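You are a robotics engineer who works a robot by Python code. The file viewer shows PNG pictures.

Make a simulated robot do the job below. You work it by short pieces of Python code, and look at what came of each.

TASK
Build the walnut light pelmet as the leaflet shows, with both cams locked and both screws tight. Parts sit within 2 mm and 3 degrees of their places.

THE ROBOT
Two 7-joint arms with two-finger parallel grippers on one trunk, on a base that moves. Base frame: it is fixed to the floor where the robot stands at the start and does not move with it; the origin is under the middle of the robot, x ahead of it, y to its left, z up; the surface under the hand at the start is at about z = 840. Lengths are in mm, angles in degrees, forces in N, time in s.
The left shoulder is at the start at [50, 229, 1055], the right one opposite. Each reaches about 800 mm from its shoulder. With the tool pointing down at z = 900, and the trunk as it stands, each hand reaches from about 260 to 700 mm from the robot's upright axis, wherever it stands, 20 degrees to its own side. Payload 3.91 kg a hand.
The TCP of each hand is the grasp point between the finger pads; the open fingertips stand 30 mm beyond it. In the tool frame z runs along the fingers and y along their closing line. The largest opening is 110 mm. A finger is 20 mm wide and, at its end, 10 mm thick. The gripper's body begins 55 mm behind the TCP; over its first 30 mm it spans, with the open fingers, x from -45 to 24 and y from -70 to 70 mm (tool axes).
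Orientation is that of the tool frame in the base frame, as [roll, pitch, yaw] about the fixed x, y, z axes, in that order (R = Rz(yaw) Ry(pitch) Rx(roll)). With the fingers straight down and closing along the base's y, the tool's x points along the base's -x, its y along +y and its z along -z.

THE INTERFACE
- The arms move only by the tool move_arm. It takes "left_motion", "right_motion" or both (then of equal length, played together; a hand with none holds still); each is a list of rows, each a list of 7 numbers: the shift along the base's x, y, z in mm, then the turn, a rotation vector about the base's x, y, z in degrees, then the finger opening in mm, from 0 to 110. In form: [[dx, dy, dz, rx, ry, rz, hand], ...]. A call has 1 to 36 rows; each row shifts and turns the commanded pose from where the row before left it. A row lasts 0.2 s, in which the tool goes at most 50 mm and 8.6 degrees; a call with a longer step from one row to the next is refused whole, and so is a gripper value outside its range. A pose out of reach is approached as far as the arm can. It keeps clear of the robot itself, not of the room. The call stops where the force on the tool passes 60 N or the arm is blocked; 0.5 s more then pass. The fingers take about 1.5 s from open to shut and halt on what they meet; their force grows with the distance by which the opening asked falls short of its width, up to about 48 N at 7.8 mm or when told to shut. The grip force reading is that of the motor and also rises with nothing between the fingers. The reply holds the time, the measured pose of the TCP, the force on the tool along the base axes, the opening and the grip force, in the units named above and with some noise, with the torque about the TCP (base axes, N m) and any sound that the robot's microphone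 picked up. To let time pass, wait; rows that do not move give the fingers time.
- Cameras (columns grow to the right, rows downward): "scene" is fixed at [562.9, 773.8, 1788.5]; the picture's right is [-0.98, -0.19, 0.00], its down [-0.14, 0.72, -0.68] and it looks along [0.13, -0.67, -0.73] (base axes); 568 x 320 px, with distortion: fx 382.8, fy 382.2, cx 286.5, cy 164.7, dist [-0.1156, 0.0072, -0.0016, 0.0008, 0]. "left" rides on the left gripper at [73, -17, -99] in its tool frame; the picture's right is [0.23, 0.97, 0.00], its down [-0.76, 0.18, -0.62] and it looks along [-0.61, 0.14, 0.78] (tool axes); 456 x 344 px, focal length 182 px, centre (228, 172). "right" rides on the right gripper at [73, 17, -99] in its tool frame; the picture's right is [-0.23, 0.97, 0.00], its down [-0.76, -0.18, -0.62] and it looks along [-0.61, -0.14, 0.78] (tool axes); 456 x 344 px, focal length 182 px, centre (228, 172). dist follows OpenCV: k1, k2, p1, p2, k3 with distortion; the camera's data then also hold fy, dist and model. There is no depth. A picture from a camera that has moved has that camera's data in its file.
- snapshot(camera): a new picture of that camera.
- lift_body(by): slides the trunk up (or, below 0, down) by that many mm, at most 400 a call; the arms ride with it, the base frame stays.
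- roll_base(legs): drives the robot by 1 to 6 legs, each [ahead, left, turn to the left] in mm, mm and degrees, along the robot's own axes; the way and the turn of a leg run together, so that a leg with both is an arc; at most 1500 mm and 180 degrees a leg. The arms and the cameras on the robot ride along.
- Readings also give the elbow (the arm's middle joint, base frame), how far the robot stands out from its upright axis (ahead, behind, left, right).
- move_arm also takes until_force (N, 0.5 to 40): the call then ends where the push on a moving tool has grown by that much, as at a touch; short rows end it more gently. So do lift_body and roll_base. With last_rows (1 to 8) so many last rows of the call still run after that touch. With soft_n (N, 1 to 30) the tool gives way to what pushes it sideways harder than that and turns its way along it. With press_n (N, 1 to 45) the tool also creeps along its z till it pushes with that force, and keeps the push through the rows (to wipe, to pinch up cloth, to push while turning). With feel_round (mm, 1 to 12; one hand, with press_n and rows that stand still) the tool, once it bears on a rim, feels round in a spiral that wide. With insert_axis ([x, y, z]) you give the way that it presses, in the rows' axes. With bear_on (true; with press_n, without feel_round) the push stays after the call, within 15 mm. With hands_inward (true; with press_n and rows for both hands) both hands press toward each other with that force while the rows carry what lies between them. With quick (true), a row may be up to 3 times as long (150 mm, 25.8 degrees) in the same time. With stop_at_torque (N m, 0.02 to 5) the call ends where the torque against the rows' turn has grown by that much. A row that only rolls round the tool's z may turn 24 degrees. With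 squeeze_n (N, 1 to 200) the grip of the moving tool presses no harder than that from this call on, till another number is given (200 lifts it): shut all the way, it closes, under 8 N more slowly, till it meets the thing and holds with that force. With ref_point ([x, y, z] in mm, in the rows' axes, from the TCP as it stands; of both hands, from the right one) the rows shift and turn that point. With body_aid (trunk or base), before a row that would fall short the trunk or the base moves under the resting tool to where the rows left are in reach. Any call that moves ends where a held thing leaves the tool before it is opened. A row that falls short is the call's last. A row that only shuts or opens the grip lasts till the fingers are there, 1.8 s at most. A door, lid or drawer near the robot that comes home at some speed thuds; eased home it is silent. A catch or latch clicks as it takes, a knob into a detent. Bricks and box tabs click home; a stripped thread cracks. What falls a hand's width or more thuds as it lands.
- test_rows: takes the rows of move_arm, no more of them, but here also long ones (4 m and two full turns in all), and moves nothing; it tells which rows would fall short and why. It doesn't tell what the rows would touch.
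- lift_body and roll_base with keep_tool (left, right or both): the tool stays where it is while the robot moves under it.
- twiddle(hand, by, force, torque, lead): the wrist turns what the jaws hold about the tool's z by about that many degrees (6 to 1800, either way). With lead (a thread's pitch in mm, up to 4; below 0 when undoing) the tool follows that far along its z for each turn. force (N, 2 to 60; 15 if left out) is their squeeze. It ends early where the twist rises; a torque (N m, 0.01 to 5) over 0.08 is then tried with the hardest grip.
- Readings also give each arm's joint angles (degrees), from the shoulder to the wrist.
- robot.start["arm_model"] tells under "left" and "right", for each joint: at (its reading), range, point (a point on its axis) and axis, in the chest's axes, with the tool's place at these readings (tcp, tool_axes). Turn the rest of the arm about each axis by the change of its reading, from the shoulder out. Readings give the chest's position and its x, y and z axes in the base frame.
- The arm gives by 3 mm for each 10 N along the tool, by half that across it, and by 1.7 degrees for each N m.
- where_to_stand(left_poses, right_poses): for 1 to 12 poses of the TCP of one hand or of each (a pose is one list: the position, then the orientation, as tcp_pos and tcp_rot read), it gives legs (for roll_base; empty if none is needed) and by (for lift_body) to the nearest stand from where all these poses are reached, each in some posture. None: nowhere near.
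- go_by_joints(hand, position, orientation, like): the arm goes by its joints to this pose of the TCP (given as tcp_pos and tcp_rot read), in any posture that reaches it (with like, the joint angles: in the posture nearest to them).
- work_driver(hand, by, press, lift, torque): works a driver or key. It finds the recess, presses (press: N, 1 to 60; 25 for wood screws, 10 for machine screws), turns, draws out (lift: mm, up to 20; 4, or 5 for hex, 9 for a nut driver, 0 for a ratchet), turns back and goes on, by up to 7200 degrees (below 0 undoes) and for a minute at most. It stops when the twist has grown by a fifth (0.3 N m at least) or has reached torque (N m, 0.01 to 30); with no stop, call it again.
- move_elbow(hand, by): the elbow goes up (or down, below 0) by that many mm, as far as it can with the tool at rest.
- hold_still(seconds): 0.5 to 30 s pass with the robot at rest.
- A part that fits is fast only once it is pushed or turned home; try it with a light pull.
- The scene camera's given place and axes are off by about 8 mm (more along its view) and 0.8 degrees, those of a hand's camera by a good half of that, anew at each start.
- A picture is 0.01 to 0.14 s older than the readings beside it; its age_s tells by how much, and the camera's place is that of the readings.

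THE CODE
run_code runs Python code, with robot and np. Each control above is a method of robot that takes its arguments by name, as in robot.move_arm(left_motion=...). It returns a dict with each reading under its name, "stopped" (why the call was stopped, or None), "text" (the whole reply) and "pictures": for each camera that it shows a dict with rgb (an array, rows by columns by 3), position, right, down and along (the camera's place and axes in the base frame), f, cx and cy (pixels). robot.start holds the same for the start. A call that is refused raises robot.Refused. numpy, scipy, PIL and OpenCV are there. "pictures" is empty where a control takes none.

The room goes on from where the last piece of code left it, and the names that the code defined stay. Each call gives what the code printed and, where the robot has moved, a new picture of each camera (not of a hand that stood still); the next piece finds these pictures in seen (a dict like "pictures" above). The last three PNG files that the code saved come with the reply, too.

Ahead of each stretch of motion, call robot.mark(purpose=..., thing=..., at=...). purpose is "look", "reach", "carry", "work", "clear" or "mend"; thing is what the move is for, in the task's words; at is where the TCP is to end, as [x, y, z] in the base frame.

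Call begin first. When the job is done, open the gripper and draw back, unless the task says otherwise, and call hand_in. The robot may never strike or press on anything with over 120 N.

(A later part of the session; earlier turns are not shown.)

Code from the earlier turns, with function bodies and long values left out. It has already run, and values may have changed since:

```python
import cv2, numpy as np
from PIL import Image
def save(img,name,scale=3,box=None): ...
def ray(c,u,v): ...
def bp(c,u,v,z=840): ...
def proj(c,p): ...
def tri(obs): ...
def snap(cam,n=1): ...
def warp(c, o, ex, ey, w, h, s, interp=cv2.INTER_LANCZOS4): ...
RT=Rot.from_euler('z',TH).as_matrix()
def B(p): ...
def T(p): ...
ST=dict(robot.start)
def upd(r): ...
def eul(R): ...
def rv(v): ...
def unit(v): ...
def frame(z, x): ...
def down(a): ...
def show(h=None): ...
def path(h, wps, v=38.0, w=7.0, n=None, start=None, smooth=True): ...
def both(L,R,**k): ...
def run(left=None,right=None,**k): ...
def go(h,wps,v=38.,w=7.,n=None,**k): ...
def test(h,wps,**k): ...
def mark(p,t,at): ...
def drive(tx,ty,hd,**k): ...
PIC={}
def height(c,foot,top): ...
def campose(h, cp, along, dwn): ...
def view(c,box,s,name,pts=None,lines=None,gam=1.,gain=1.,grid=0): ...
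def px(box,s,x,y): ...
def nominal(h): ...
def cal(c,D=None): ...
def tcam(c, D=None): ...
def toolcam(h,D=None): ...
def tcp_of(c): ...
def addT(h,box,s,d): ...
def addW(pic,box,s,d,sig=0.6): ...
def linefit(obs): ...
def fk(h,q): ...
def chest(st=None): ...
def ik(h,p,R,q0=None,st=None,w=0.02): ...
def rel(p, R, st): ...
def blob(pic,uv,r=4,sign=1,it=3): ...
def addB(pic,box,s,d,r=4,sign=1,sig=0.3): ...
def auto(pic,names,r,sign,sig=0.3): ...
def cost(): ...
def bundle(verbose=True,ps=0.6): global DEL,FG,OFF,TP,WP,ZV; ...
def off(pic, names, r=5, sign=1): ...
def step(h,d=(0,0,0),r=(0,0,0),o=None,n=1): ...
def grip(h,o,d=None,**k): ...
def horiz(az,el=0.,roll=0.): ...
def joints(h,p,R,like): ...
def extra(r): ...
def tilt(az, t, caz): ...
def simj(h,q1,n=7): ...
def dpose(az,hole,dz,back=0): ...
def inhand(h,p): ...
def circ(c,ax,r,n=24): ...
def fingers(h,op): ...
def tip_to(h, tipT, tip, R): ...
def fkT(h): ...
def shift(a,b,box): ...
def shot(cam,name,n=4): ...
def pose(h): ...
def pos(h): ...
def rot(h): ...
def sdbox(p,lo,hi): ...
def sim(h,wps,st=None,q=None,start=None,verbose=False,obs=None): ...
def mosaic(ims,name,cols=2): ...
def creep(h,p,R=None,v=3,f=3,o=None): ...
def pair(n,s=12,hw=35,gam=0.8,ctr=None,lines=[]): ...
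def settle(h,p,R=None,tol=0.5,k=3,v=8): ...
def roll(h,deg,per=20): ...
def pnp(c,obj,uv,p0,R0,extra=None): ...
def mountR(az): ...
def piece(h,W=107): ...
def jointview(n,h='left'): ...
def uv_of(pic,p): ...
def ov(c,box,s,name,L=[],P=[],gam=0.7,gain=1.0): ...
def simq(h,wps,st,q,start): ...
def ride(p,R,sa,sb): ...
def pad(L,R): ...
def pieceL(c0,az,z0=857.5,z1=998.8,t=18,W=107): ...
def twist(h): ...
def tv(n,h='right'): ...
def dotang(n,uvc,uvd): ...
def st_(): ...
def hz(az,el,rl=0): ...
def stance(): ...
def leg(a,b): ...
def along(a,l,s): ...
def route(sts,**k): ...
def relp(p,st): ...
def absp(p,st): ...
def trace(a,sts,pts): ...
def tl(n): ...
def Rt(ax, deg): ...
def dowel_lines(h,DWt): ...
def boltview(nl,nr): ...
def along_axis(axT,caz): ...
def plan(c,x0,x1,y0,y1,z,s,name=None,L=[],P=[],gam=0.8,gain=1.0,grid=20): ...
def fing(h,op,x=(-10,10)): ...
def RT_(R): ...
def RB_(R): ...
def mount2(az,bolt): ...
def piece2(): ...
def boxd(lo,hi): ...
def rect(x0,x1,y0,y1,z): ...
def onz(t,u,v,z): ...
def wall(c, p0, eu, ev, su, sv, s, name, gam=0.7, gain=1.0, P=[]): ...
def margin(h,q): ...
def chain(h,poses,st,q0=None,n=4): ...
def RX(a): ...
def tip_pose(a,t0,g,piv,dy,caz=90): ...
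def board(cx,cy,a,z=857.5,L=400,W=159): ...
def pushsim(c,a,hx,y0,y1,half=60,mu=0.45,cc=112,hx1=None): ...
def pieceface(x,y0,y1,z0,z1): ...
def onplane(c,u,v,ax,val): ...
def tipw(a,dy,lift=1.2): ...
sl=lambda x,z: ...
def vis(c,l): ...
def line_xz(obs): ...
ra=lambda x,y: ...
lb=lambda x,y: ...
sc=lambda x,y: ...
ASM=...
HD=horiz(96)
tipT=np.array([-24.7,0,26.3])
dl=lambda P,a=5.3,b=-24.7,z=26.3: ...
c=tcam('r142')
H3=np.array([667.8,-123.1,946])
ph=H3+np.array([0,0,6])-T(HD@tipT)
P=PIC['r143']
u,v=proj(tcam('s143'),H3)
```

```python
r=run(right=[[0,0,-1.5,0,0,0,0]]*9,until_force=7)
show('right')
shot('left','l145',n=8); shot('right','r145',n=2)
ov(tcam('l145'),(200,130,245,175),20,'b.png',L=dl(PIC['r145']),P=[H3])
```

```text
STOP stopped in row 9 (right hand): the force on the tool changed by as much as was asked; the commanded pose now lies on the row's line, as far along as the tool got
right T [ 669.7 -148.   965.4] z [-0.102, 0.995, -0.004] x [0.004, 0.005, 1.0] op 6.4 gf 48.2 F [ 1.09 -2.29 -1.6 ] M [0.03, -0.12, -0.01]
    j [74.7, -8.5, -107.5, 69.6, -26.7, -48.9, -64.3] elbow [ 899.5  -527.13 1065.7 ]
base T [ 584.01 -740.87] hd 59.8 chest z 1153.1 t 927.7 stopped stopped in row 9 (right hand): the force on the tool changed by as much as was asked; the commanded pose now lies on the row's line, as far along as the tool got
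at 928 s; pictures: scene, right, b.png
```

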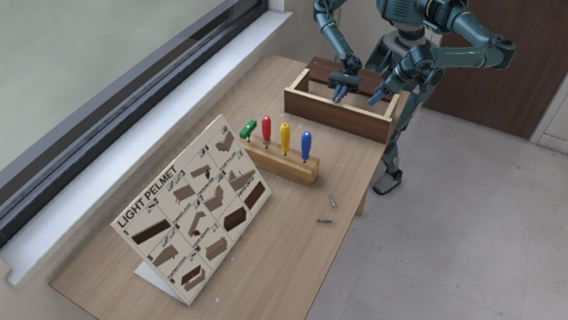

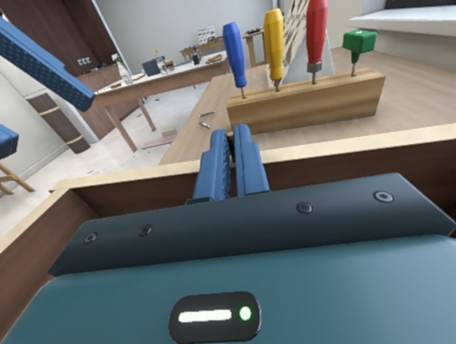

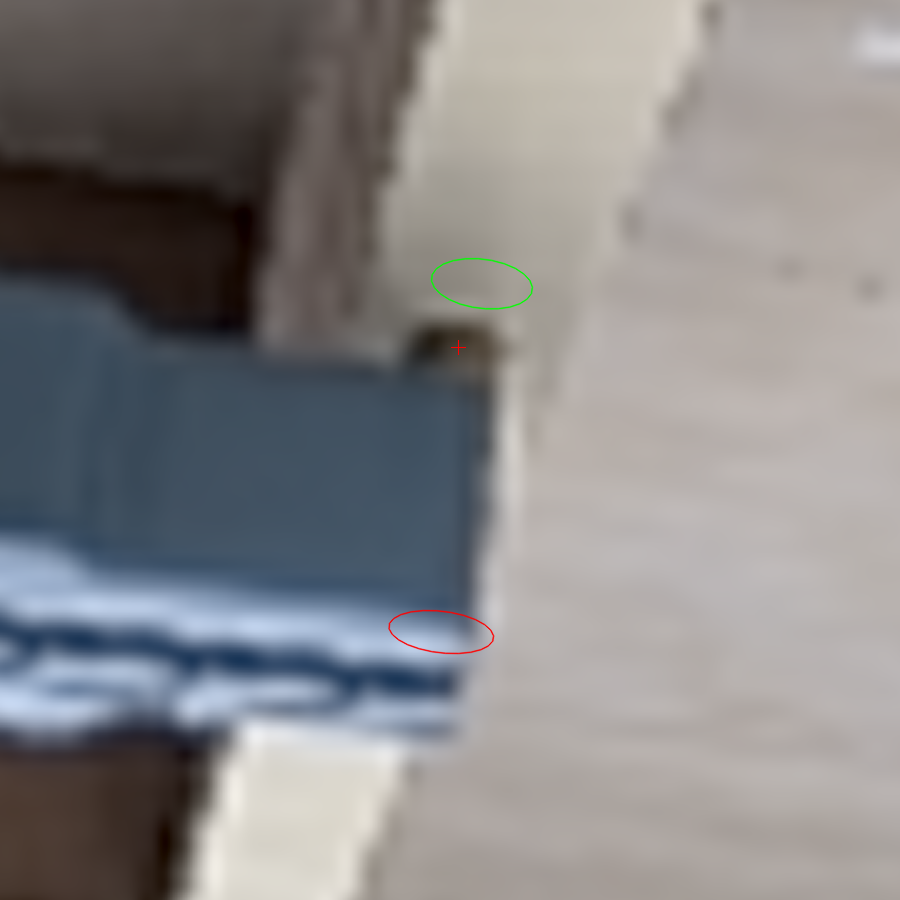

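```python
r=run(right=[[0,0,0,0,0,0,0]]*10,press_n=17,insert_axis=[0,0,-1])
show('right')
shot('left','l146',n=8); shot('right','r146',n=2)
ov(tcam('l146'),(200,130,245,175),20,'b.png',L=dl(PIC['r146']),P=[H3])
ov(tv('r146'),(205,110,265,180),10,'a.png',L=[circ([5.3,0,26.3],[1,0,0],4)])
```

```text
right T [ 668.98 -148.74  961.82] z [-0.1, 0.995, 0.018] x [0.005, -0.018, 1.0] op 6.4 gf 48.0 F [ 1.38 -2.93 16.1 ] M [0.29, -0.01, -0.05]
    j [73.4, -9.1, -107.6, 67.9, -29.7, -49.1, -62.6] elbow [ 897.18 -526.66 1063.5 ]
base T [ 584.01 -740.87] hd 59.8 chest z 1154.0 t 929.9 stopped None
at 930 s; pictures: scene, right, b.png, a.png
```

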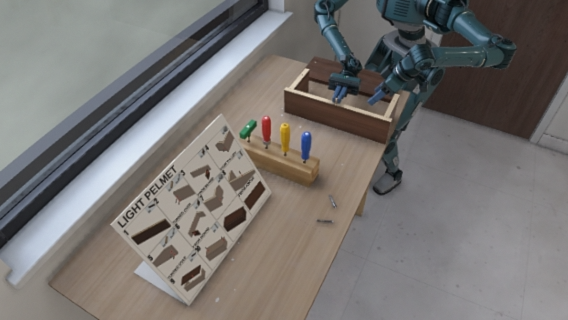

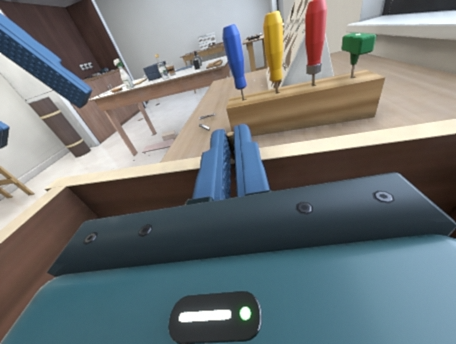

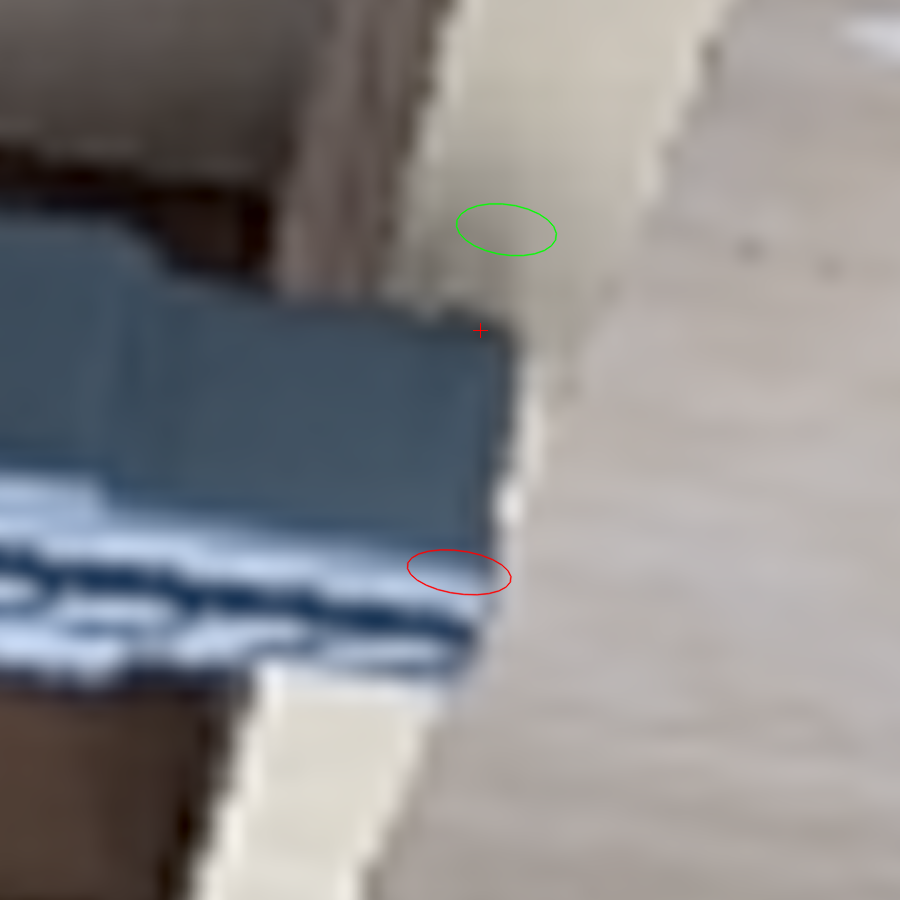

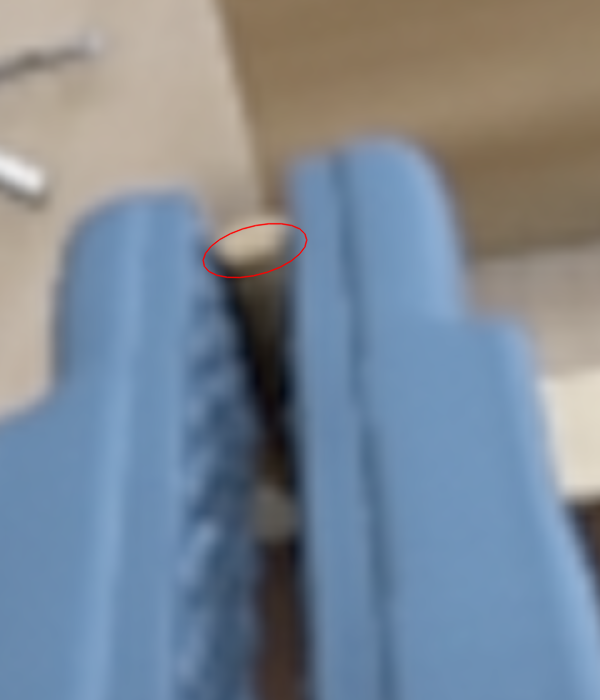

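```python
mark('clear','dowel',(700,-330,1000))
run(right=[[0,0,2.6,0,0,0,0]])
grip('right',24)
show('right')
p=T(pos('right')); zt=T(HD[:,2])
wr=[(p-zt*35+np.array([0,0,4]),HD,26),((700,-300,1000),hz(96,0,45),40),((720,-335,1005),hz(95,0,90),50)]
wl=[((570,-128,1045),tilt(0,22,180),30),((667.8,-123.1,1016),down(178),0)]
sim('right',wr,obs=ASM); sim('left',wl,obs=ASM)
Rr=path('right',wr,w=8); Lr=path('left',wl,v=24)
print(len(Rr),len(Lr))
L=[[0,0,0,0,0,0,60]]*3+Lr
L,Rr=pad(L,Rr)
mark('reach','dowel',(667.8,-123.1,1016))
run(left=L,right=Rr,squeeze_n=200)
show()
shot('left','l147',n=8); shot('right','r147',n=8)
up=lambda z:[circ([H3[0],H3[1],zz],[0,0,1],4) for zz in (946,z)]
ov(tcam('l147'),(190,100,260,170),12,'a.png',L=up(967.5))
ov(tcam('r147'),(170,20,310,130),7,'b.png',L=up(967.5))
```

```text
right T [ 668.4  -148.77  959.61] z [-0.099, 0.995, 0.014] x [0.005, -0.014, 1.0] op 24.0 gf 0.2 F [-0.1  -0.03  0.6 ] M [0.0, -0.01, 0.03]
    j [73.2, -9.1, -107.6, 68.0, -29.7, -49.1, -62.8] elbow [ 897.38 -525.56 1060.5 ]
base T [ 584.01 -740.87] hd 59.8 chest z 1153.3 t 932.0 stopped None
right end q [ 47.86  20.59 -83.24 121.74 -31.72 -60.09 -13.71] el [ 996.88 -666.5   955.65] err 0 near: {}
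left end q [100.72  33.95 -99.13  67.75 -80.61  90.51 151.33] el [ 408.57 -275.39 1200.04] err 0 near: {}
14 8
left T [ 667.56 -124.62 1015.74] z [0.002, 0.005, -1.0] x [-1.0, 0.03, -0.002] op 0.1 gf 37.5 F [0.38 0.11 0.  ] M [0.01, -0.01, -0.05]
    j [100.0, 34.6, -97.7, 68.7, -81.8, 90.9, 152.0] elbow [ 406.97 -274.41 1196.1 ]
right T [ 721.14 -335.03  998.76] z [-0.107, 0.994, 0.001] x [0.994, 0.107, 0.002] op 49.6 gf 0.2 F [-0.48 -0.14  0.6 ] M [-0.02, 0.0, -0.02]
    j [47.1, 21.2, -83.3, 121.4, -32.5, -58.0, -13.4] elbow [ 999.16 -671.25  953.4 ]
base T [ 584.01 -740.87] hd 59.8 chest z 1153.1 t 935.4 stopped None
at 935 s; pictures: scene, right, left, a.png, b.png
```

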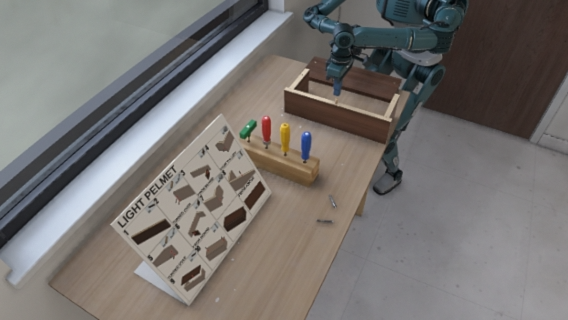

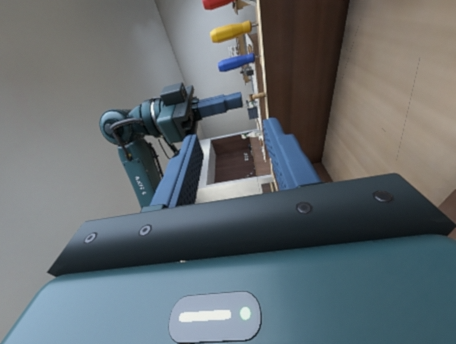

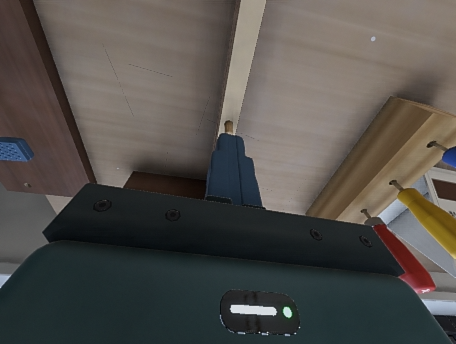

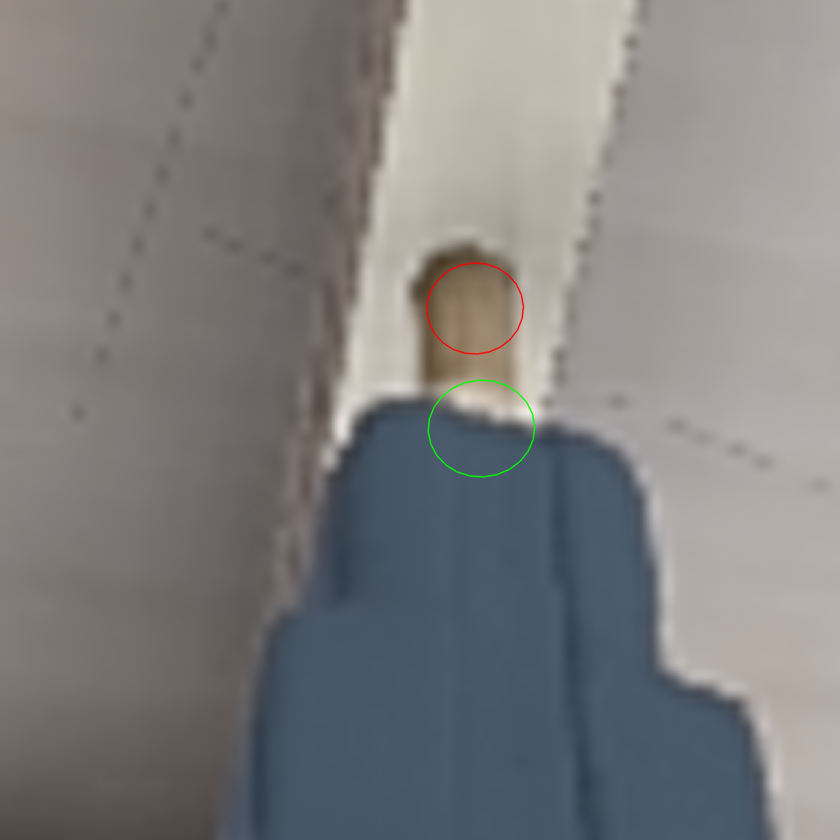

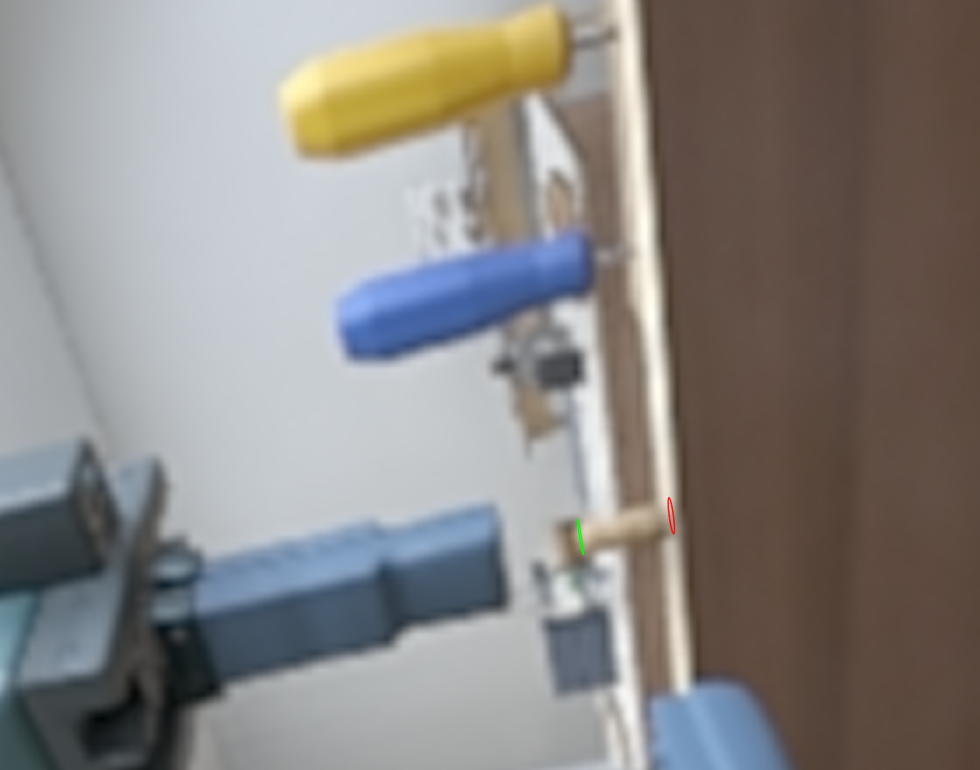

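```python
mark('work','dowel',(666.7,-123.7,987))
r=go('left',[((666.7,-123.7,1003),None,0),((666.7,-123.7,994),None,0)],v=4,until_force=5)
show('left')
for i in range(2):
    r=run(left=[[0,0,0,0,0,0,0]]*(12 if i==0 else 5),press_n=36)
    print(T(pos('left')),T(ST['left_ft_force']))
shot('right','r148',n=8)
ov(tcam('r148'),(230,70,290,120),14,'b.png',L=up(T(pos('left'))[2]-30.3))
```

```text
STOP stopped in row 8 (left hand): the force on the tool changed by as much as was asked; the commanded pose now lies on the row's line, as far along as the tool got
left T [ 666.61 -122.64  997.56] z [-0.001, 0.005, -1.0] x [-0.999, 0.033, 0.001] op 0.1 gf 36.9 F [-0.96  0.45  0.5 ] M [-0.0, 0.01, -0.02]
    j [98.3, 34.8, -98.0, 68.7, -82.6, 89.2, 151.8] elbow [ 405.53 -274.83 1188.8 ]
base T [ 584.01 -740.87] hd 59.8 chest z 1153.1 t 937.7 stopped stopped in row 8 (left hand): the force on the tool changed by as much as was asked; the commanded pose now lies on the row's line, as far along as the tool got
[ 666.55 -121.56  990.09] [-6.06 -0.31 35.6 ]
[ 666.64 -121.44  990.02] [-7.19 -1.06 35.6 ]
at 941 s; pictures: scene, left, b.png
```

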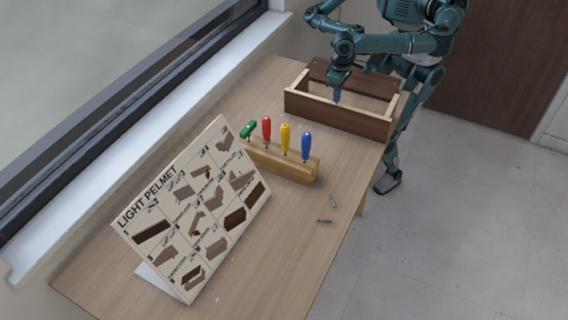

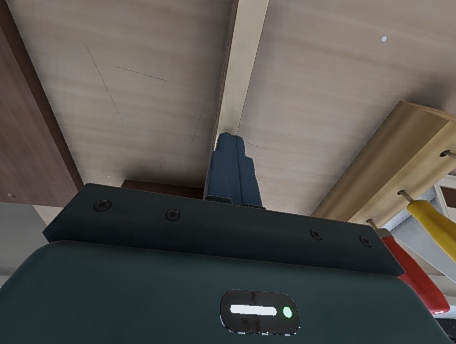

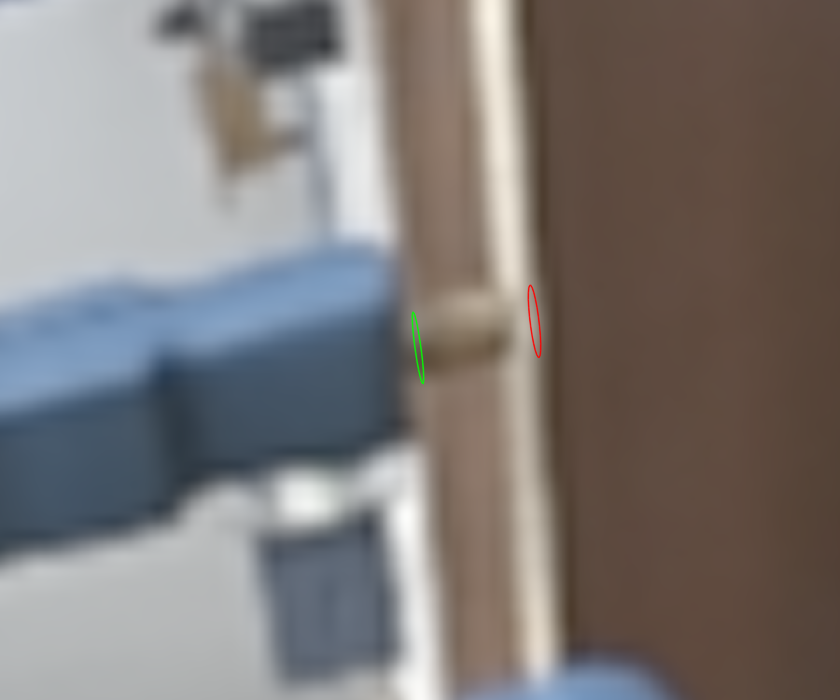

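```python
r=run(left=[[0,0,0,0,0,0,0]]*8,press_n=45)
print(T(pos('left')),T(ST['left_ft_force']))
shot('right','r149',n=8)
ov(tcam('r149'),(230,70,290,120),14,'b.png',L=up(T(pos('left'))[2]-30.3))
```

```text
[ 665.83 -123.02  986.48] [-8.43 -0.38 46.1 ]
at 943 s; pictures: scene, left, b.png
```

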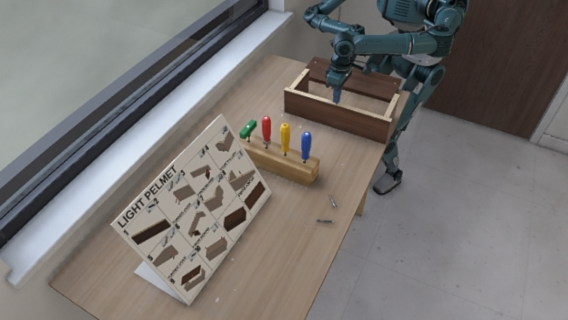

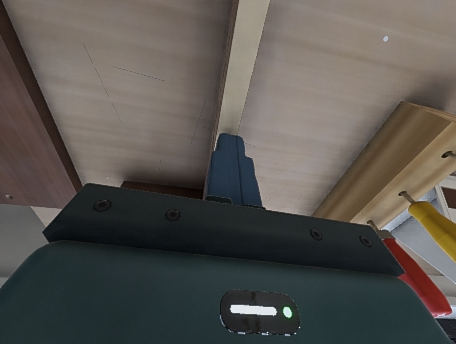

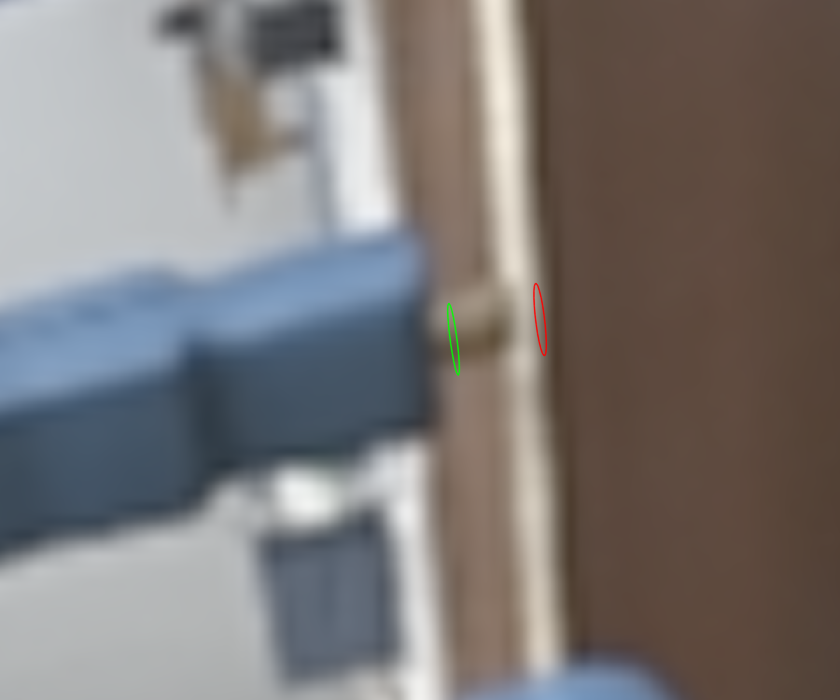

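```python
z0=T(pos('left'))[2]
r=run(left=[[0,0,-1.0,0,0,0,0]]*4+[[0,0,0,0,0,0,0]]*2)
print(T(pos('left')),T(ST['left_ft_force']))
shot('right','r150',n=8)
a=ov(tcam('r149'),(250,80,280,110),16,None); b=ov(tcam('r150'),(250,80,280,110),16,None)
Image.fromarray(np.vstack([a,b])).save('a.png')
```

```text
[ 667.17 -121.84  985.9 ] [-8.52 -1.14 53.9 ]
at 945 s; pictures: scene, a.png
```

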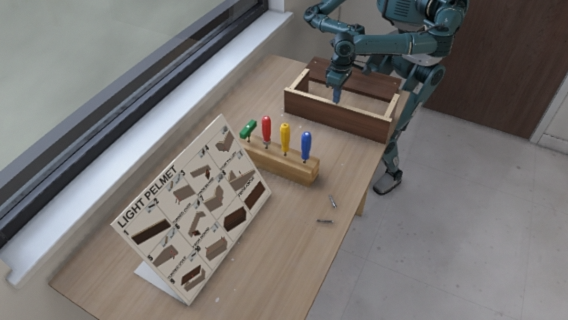

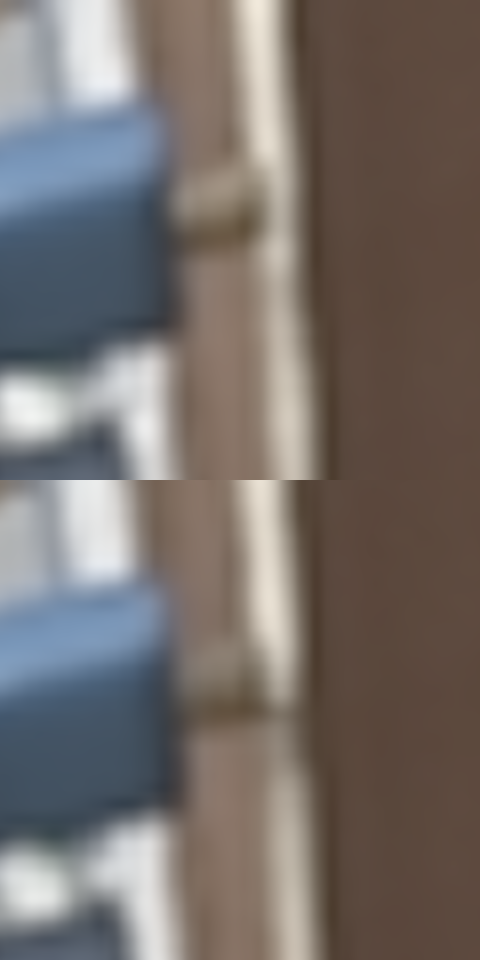

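```python
E3=(470,-950,45); E4=(440,-720,45)
s=list(stance())+[1153]
RWB=tilt(90,15,90); pwb=np.array([685,-128,1078.])
pl,Rl=ride(pwb,RT.T@RWB,list(E4)+[1153],s); print(pl)
mark('clear','dowel',pl)
run(left=[[0,0,11,0,0,0,0]]*2)
show('left')
p=T(pos('left'))
wl=[(p+np.array([0,0,25]),None,0),(pl,RT@Rl,4)]
ql=sim('left',wl,obs=ASM)
HB=hz(91.5,0,90); pb=np.array([718.6,-501,848.6])
print(chain('right',[((706,-592,999),hz(81,0,90)),(pb-T(HB[:,2])*65,HB),(pb,HB),(pb+np.array([0,0,130]),HB)],list(E3)+[1153]))
print(chain('right',[((669.6,-265,975),hz(91,0,90)),((669.6,-265,955),hz(91,0,90))],list(E4)+[1153]))
print(chain('left',[(pwb,RWB),((667,-128,994),down(90))],list(E4)+[1153],q0=ql))
```

```text
[ 669.66 -105.92 1078.  ]
left T [ 666.59 -122.56  986.39] z [0.005, 0.013, -1.0] x [-1.0, 0.03, -0.005] op 0.1 gf 37.0 F [-1.41  3.03 17.2 ] M [0.03, 0.1, -0.01]
    j [97.0, 35.1, -98.0, 69.2, -83.7, 87.8, 152.2] elbow [ 407.7  -270.13 1183.9 ]
base T [ 584.08 -740.74] hd 59.8 chest z 1152.6 t 945.2 stopped None
left end q [107.16  32.68 -98.77  71.36 -91.47  93.25  82.08] el [ 411.98 -281.46 1229.78] err 0 near: {}
[(array([ 47.09,  21.2 , -83.09, 121.17, -32.41, -58.12, -13.27]), 0.0, array([ 888.03, -988.19,  953.08]), array([ 676.25, -779.66,  998.98])), (array([ 37.66,  21.24, -85.35,  93.86, -68.48, -30.77,  21.32]), 0.0, array([  862.41, -1013.98,   919.52]), array([ 725.24, -755.91,  848.6 ])), (array([ 41.37,  10.71, -83.86,  79.55, -70.29, -27.07,  26.15]), 0.0, array([ 839.43, -958.26,  923.06]), array([ 723.55, -690.94,  848.59])), (array([ 59.6 ,  15.38, -88.6 ,  98.93, -32.7 , -37.3 ,   3.41]), 0.0, array([ 897.5 , -935.36,  999.48]), array([ 723.55, -690.94,  978.58]))]
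[(array([ 52.06,  11.66, -81.84,  97.7 , -31.35, -36.17,  -6.79]), 0.0, array([ 840.67, -704.39,  966.11]), array([ 672.89, -454.97,  974.98])), (array([ 49.18,  11.31, -81.45,  95.4 , -35.88, -34.12,  -4.72]), 0.0, array([ 832.7 , -709.72,  954.02]), array([ 672.89, -454.97,  954.98]))]
[(array([107.12,  32.67, -98.79,  71.34, -91.49,  93.2 ,  82.07]), 0.0, array([ 391.02, -231.97, 1230.  ]), array([ 684.99, -177.17, 1261.53])), (array([ 97.24,  35.84, -97.16,  66.97, -83.46,  89.63,  75.75]), 0.0, array([ 381.08, -221.11, 1183.66]), array([ 666.99, -127.99, 1184.  ]))]
at 945 s; pictures: scene
```

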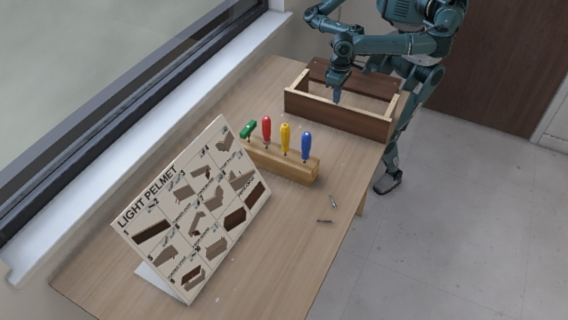

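```python
go('left',[(p+np.array([0,0,38]),None,0),(pl+np.array([0,0,10]),RT@Rl,0)])
show('left')
shot('left','l151',n=8)
c=tcam('l151')
plan(c,440,900,-320,-80,946,2.2,'a.png',L=[board(667.3,-123.4,0.95,946,400,18)])
```

```text
left T [ 670.47 -103.93 1078.63] z [-0.076, 0.252, -0.965] x [-0.24, 0.934, 0.263] op 0.1 gf 37.0 F [-0.65  0.44 -0.2 ] M [0.03, -0.01, -0.01]
    j [106.5, 32.5, -97.7, 71.0, -92.6, 94.3, 81.6] elbow [ 415.45 -278.8  1227.6 ]
base T [ 584.01 -740.87] hd 59.8 chest z 1152.6 t 948.5 stopped None
at 948 s; pictures: scene, left, a.png
```

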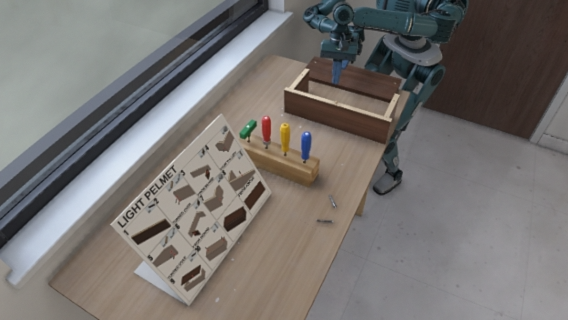

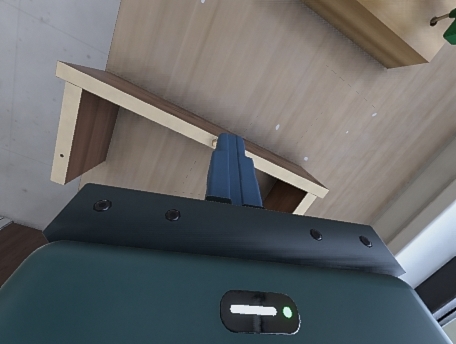

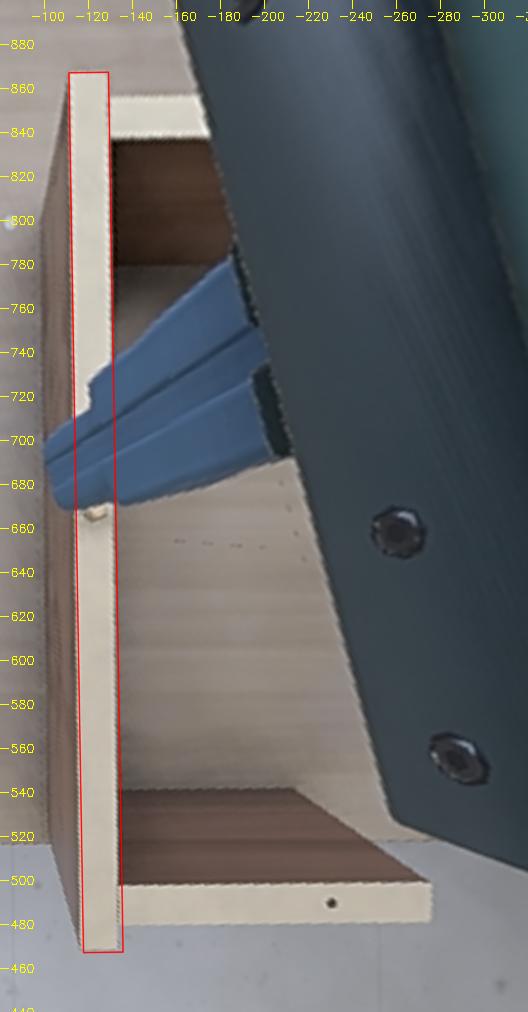

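```python
mark('reach','top board',pb)
r=route([E3])
show()
zb=T(HB[:,2])
go('right',[(pb-zb*85+np.array([0,0,40]),HB,46),(pb-zb*62,HB,46)],v=32)
show('right')
shot('right','r152',n=8); shot('left','l152',n=8)
BD=(716.7,-429.7,1.5)
plan(tcam('l152'),480,950,-600,-320,857.5,2.1,'a.png',L=[board(*BD)],P=[PIC['r152']['tcp']])
ov(tcam('r152'),(150,0,330,230),4.3,'b.png',L=[vis(tcam('r152'),np.linspace(board(*BD,z=z)[0],board(*BD,z=z)[1],40)) for z in (857.5,839.6)])
```

```text
left T [ 713.4  -358.21 1077.93] z [-0.012, 0.263, -0.965] x [0.003, 0.965, 0.263] op 0.1 gf 36.6 F [-0.54  0.05  0.1 ] M [-0.04, -0.02, 0.02]
    j [106.5, 32.3, -97.7, 70.8, -92.6, 94.3, 81.6] elbow [ 420.25 -464.83 1228.3 ]
right T [ 703.03 -593.78  999.45] z [0.15, 0.989, 0.001] x [0.989, -0.15, 0.005] op 49.6 gf 0.0 F [-0.8  0.6 -0.1] M [0.03, -0.01, 0.01]
    j [47.2, 21.3, -83.3, 121.4, -32.5, -58.0, -13.5] elbow [ 885.55 -988.91  953.  ]
base T [ 466.67 -953.13] hd 45.4 chest z 1153.3 t 950.5 stopped None
right T [ 721.3  -563.08  847.37] z [-0.031, 1.0, 0.001] x [1.0, 0.031, -0.004] op 45.9 gf 0.0 F [-0.35  0.84  0.2 ] M [0.02, 0.01, -0.01]
    j [34.8, 20.3, -81.1, 92.4, -70.8, -27.1, 21.0] elbow [  850.75 -1017.42   909.3 ]
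base T [ 466.4  -953.63] hd 45.4 chest z 1153.7 t 953.1 stopped None
at 953 s; pictures: scene, right, left, a.png, b.png
```

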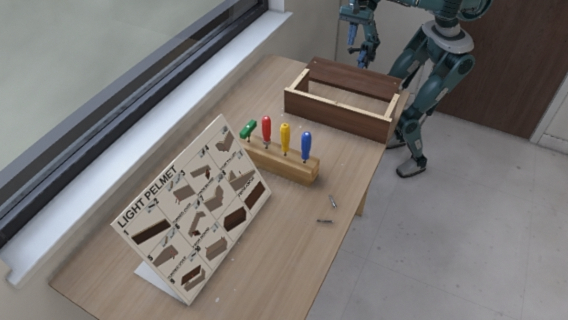

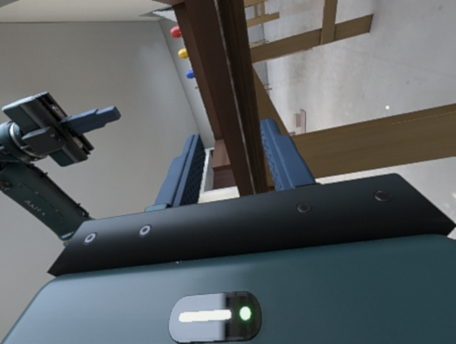

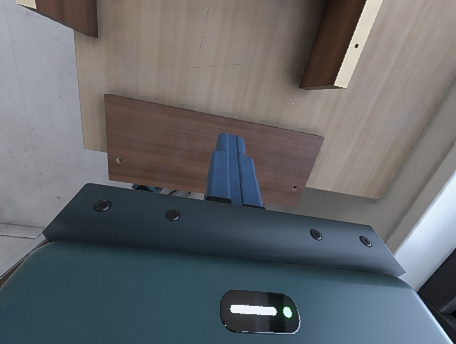

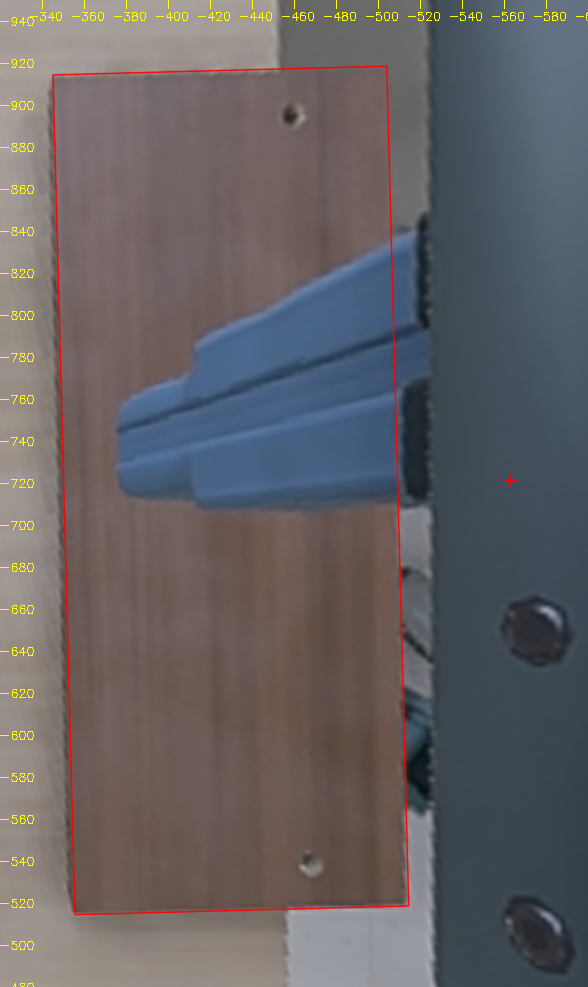

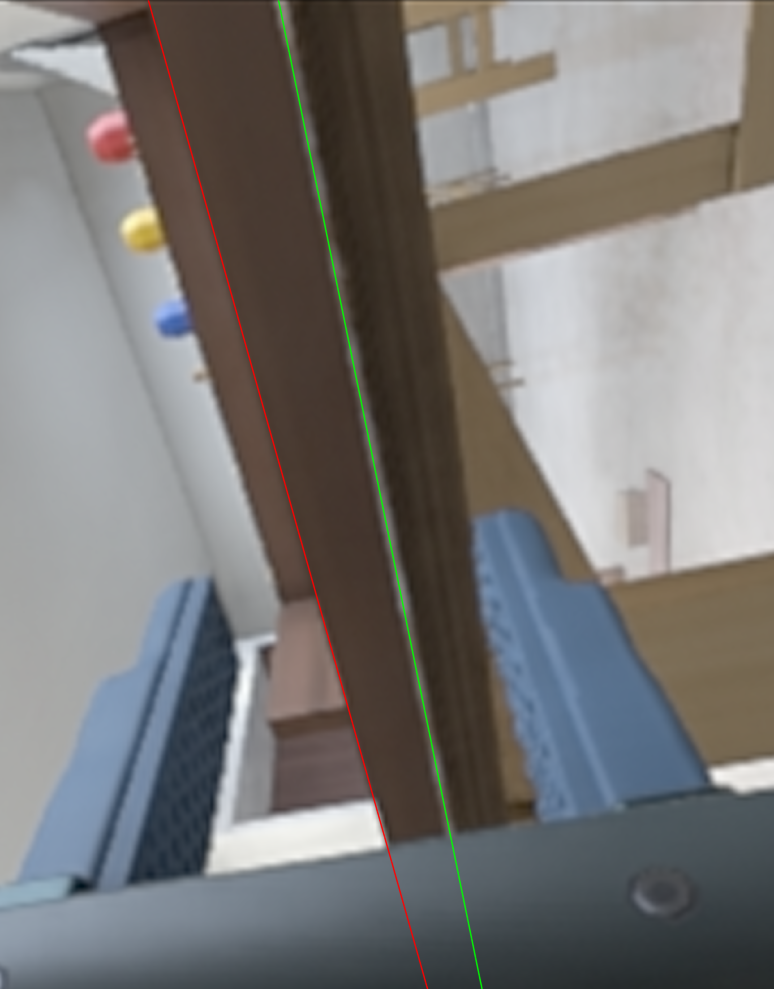

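```python
cl=tcam('l152'); ov(cl,(340,30,372,62),20,'a.png',P=[[847,-226,946]])
r=go('right',[(pb-zb*12,HB,36),(pb,HB,30)],v=9,until_force=4)
show('right')
if not r['stopped']:
    grip('right',0,squeeze_n=200)
    show('right')
    shot('left','l153',n=8); shot('right','r153',n=4)
    plan(tcam('l153'),480,950,-600,-320,857.5,2.1,'b.png',L=[board(*BD)],P=[PIC['r153']['tcp']])
```

```text
right T [ 717.8  -500.65  850.09] z [-0.018, 1.0, -0.005] x [1.0, 0.018, 0.002] op 30.3 gf 0.0 F [ 0.51 -0.68 -1.  ] M [-0.01, -0.02, 0.01]
    j [38.4, 10.0, -79.2, 79.5, -70.0, -24.2, 21.8] elbow [ 829.19 -965.06  914.  ]
base T [ 466.4  -953.63] hd 45.4 chest z 1153.7 t 956.5 stopped None
right T [ 718.42 -501.02  848.81] z [-0.019, 1.0, -0.004] x [1.0, 0.019, 0.001] op 17.7 gf 48.2 F [0.01 0.32 0.3 ] M [0.09, -0.01, 0.05]
    j [38.3, 9.9, -79.2, 79.3, -70.5, -24.2, 22.3] elbow [ 827.43 -965.47  914.5 ]
base T [ 466.4  -953.63] hd 45.4 chest z 1153.7 t 957.0 stopped None
at 957 s; pictures: scene, right, a.png, b.png
```

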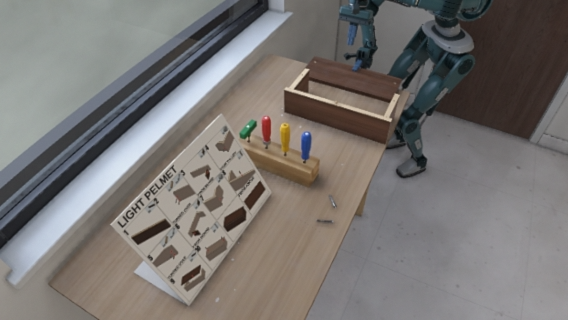

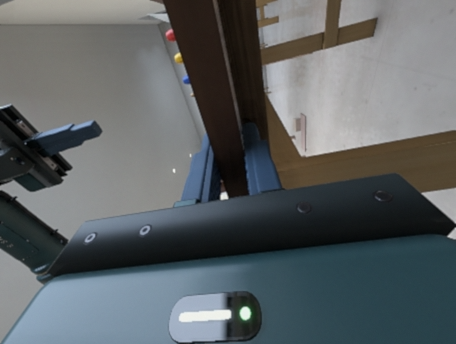

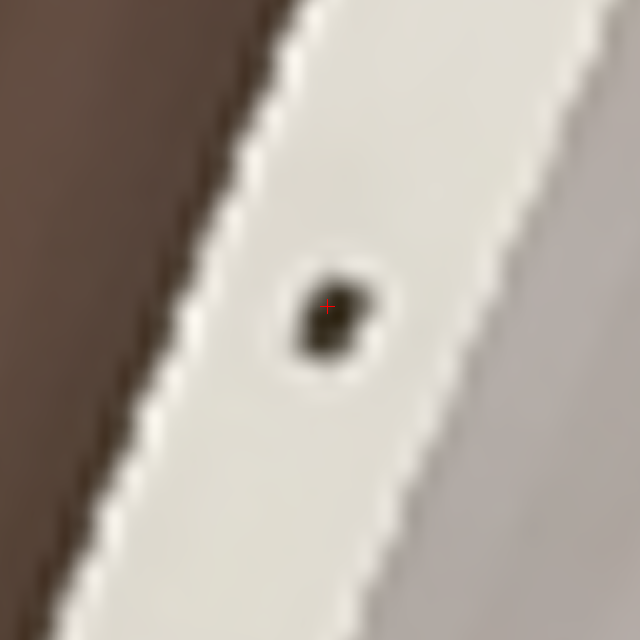

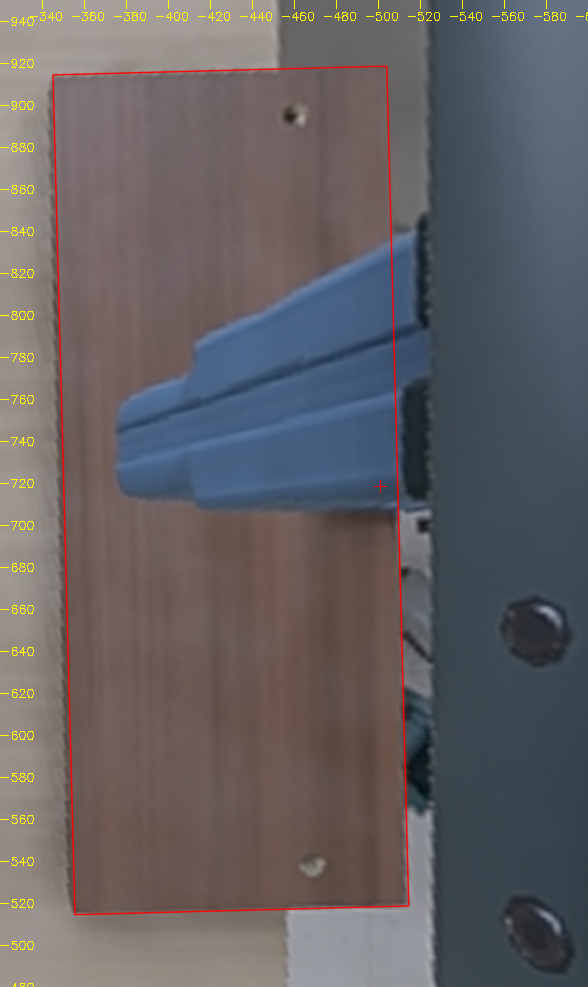

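```python
pT,RTl=T(pos('right')),RT.T@rot('right')
def bpts(cx,cy,a,z):
    u=np.array([np.cos(np.radians(a)),np.sin(np.radians(a)),0]); v=np.array([-u[1],u[0],0]); c=np.array([cx,cy,z]); return c,u,v
c0,u0,v0=bpts(716.8,-429.9,1.5,857.5)
BT={'c':RTl.T@(c0-pT),'u':RTl.T@u0,'v':RTl.T@v0,'n':RTl.T@np.array([0,0,1.])}; print(BT)
def board_now(P=None,dz=0):
    p,R=(T(pos('right')),RT.T@rot('right')) if P is None else (P['tcp'],P['R'])
    c,u,v,n=p+R@BT['c'],R@BT['u'],R@BT['v'],R@BT['n']
    return [c+u*200*i+v*79.5*j+n*dz for i,j in [(-1,-1),(1,-1),(1,1),(-1,1),(-1,-1)]]
mark('carry','top board',(669,-265,955))
go('right',[(pT+np.array([0,0,12]),None,0),(pT+np.array([-3,0,138]),None,0)],v=20)
show('right')
shot('left','l154',n=8); shot('right','r154',n=8); shot('scene','s154',n=4)
c=tcam('r154'); P=PIC['r154']
def dense(l,n=30): return np.vstack([np.linspace(l[i],l[i+1],n) for i in range(len(l)-1)])
ov(c,(150,0,330,230),4.3,'a.png',L=[vis(c,dense(board_now(P,dz))) for dz in (0,-18)])
ov(tcam('l154'),(0,40,456,230),2.4,'b.png',L=[board_now(P)])
```

```text
{'c': array([-0.29, -9.01, 71.09]), 'u': array([1.  , 0.  , 0.01]), 'v': array([-0.01, -0.  ,  1.  ]), 'n': array([ 0., -1., -0.])}
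right T [ 715.67 -500.37  986.72] z [-0.02, 1.0, -0.013] x [1.0, 0.02, -0.0] op 17.7 gf 48.2 F [ 0.17 -0.58 -8.  ] M [-0.51, -0.0, 0.0]
    j [57.3, 14.7, -84.4, 99.8, -28.0, -37.0, -4.1] elbow [ 890.05 -936.95  988.1 ]
base T [ 466.4  -953.63] hd 45.4 chest z 1153.0 t 959.5 stopped None
at 959 s; pictures: scene, right, a.png, b.png
```

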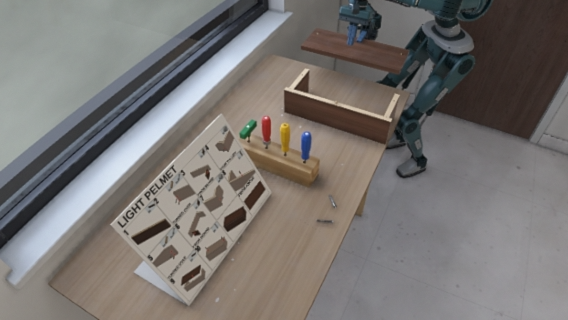

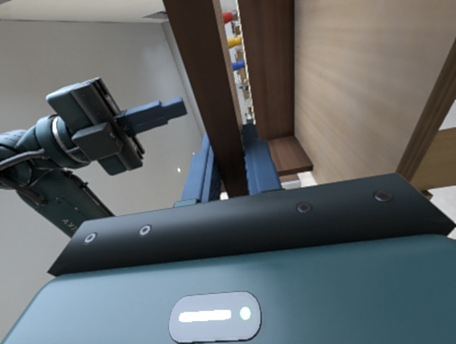

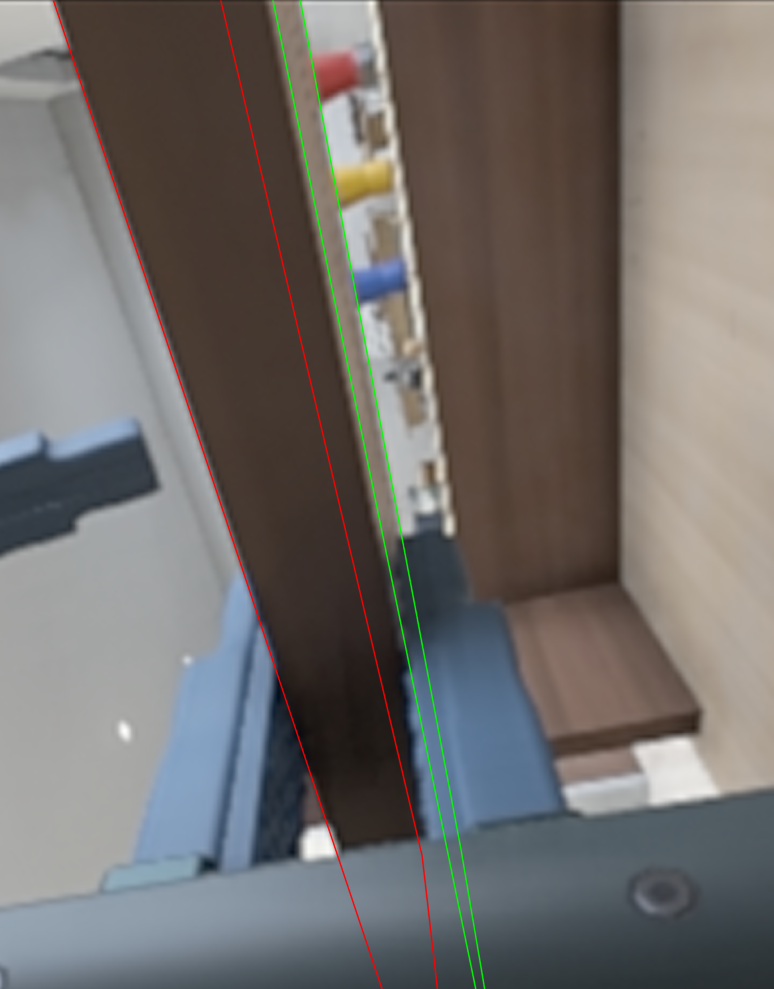

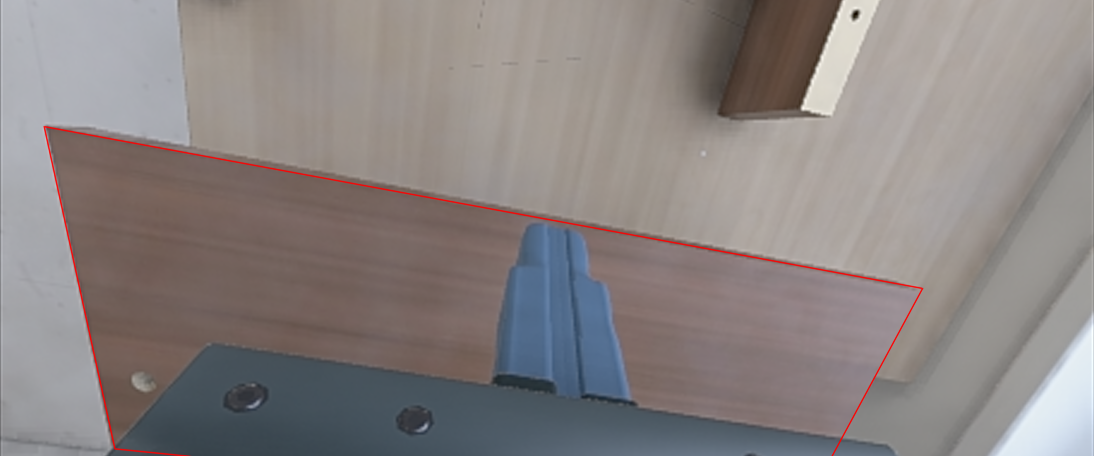

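```python
shot('right','r155',n=16)
t=tv('r155'); hT=BT['c']+BT['v']*70.5-BT['n']*18; print(hT,proj(t,hT))
a=ov(t,(205,40,250,120),11,None,gam=0.6); b=ov(t,(205,40,250,120),11,None,gam=0.6,L=[circ(hT,BT['n'],4)])
Image.fromarray(np.hstack([a,b])).save('a.png')
```

```text
[ -0.84   8.68 141.67] [237.21  94.61]
at 959 s; pictures: a.png
```

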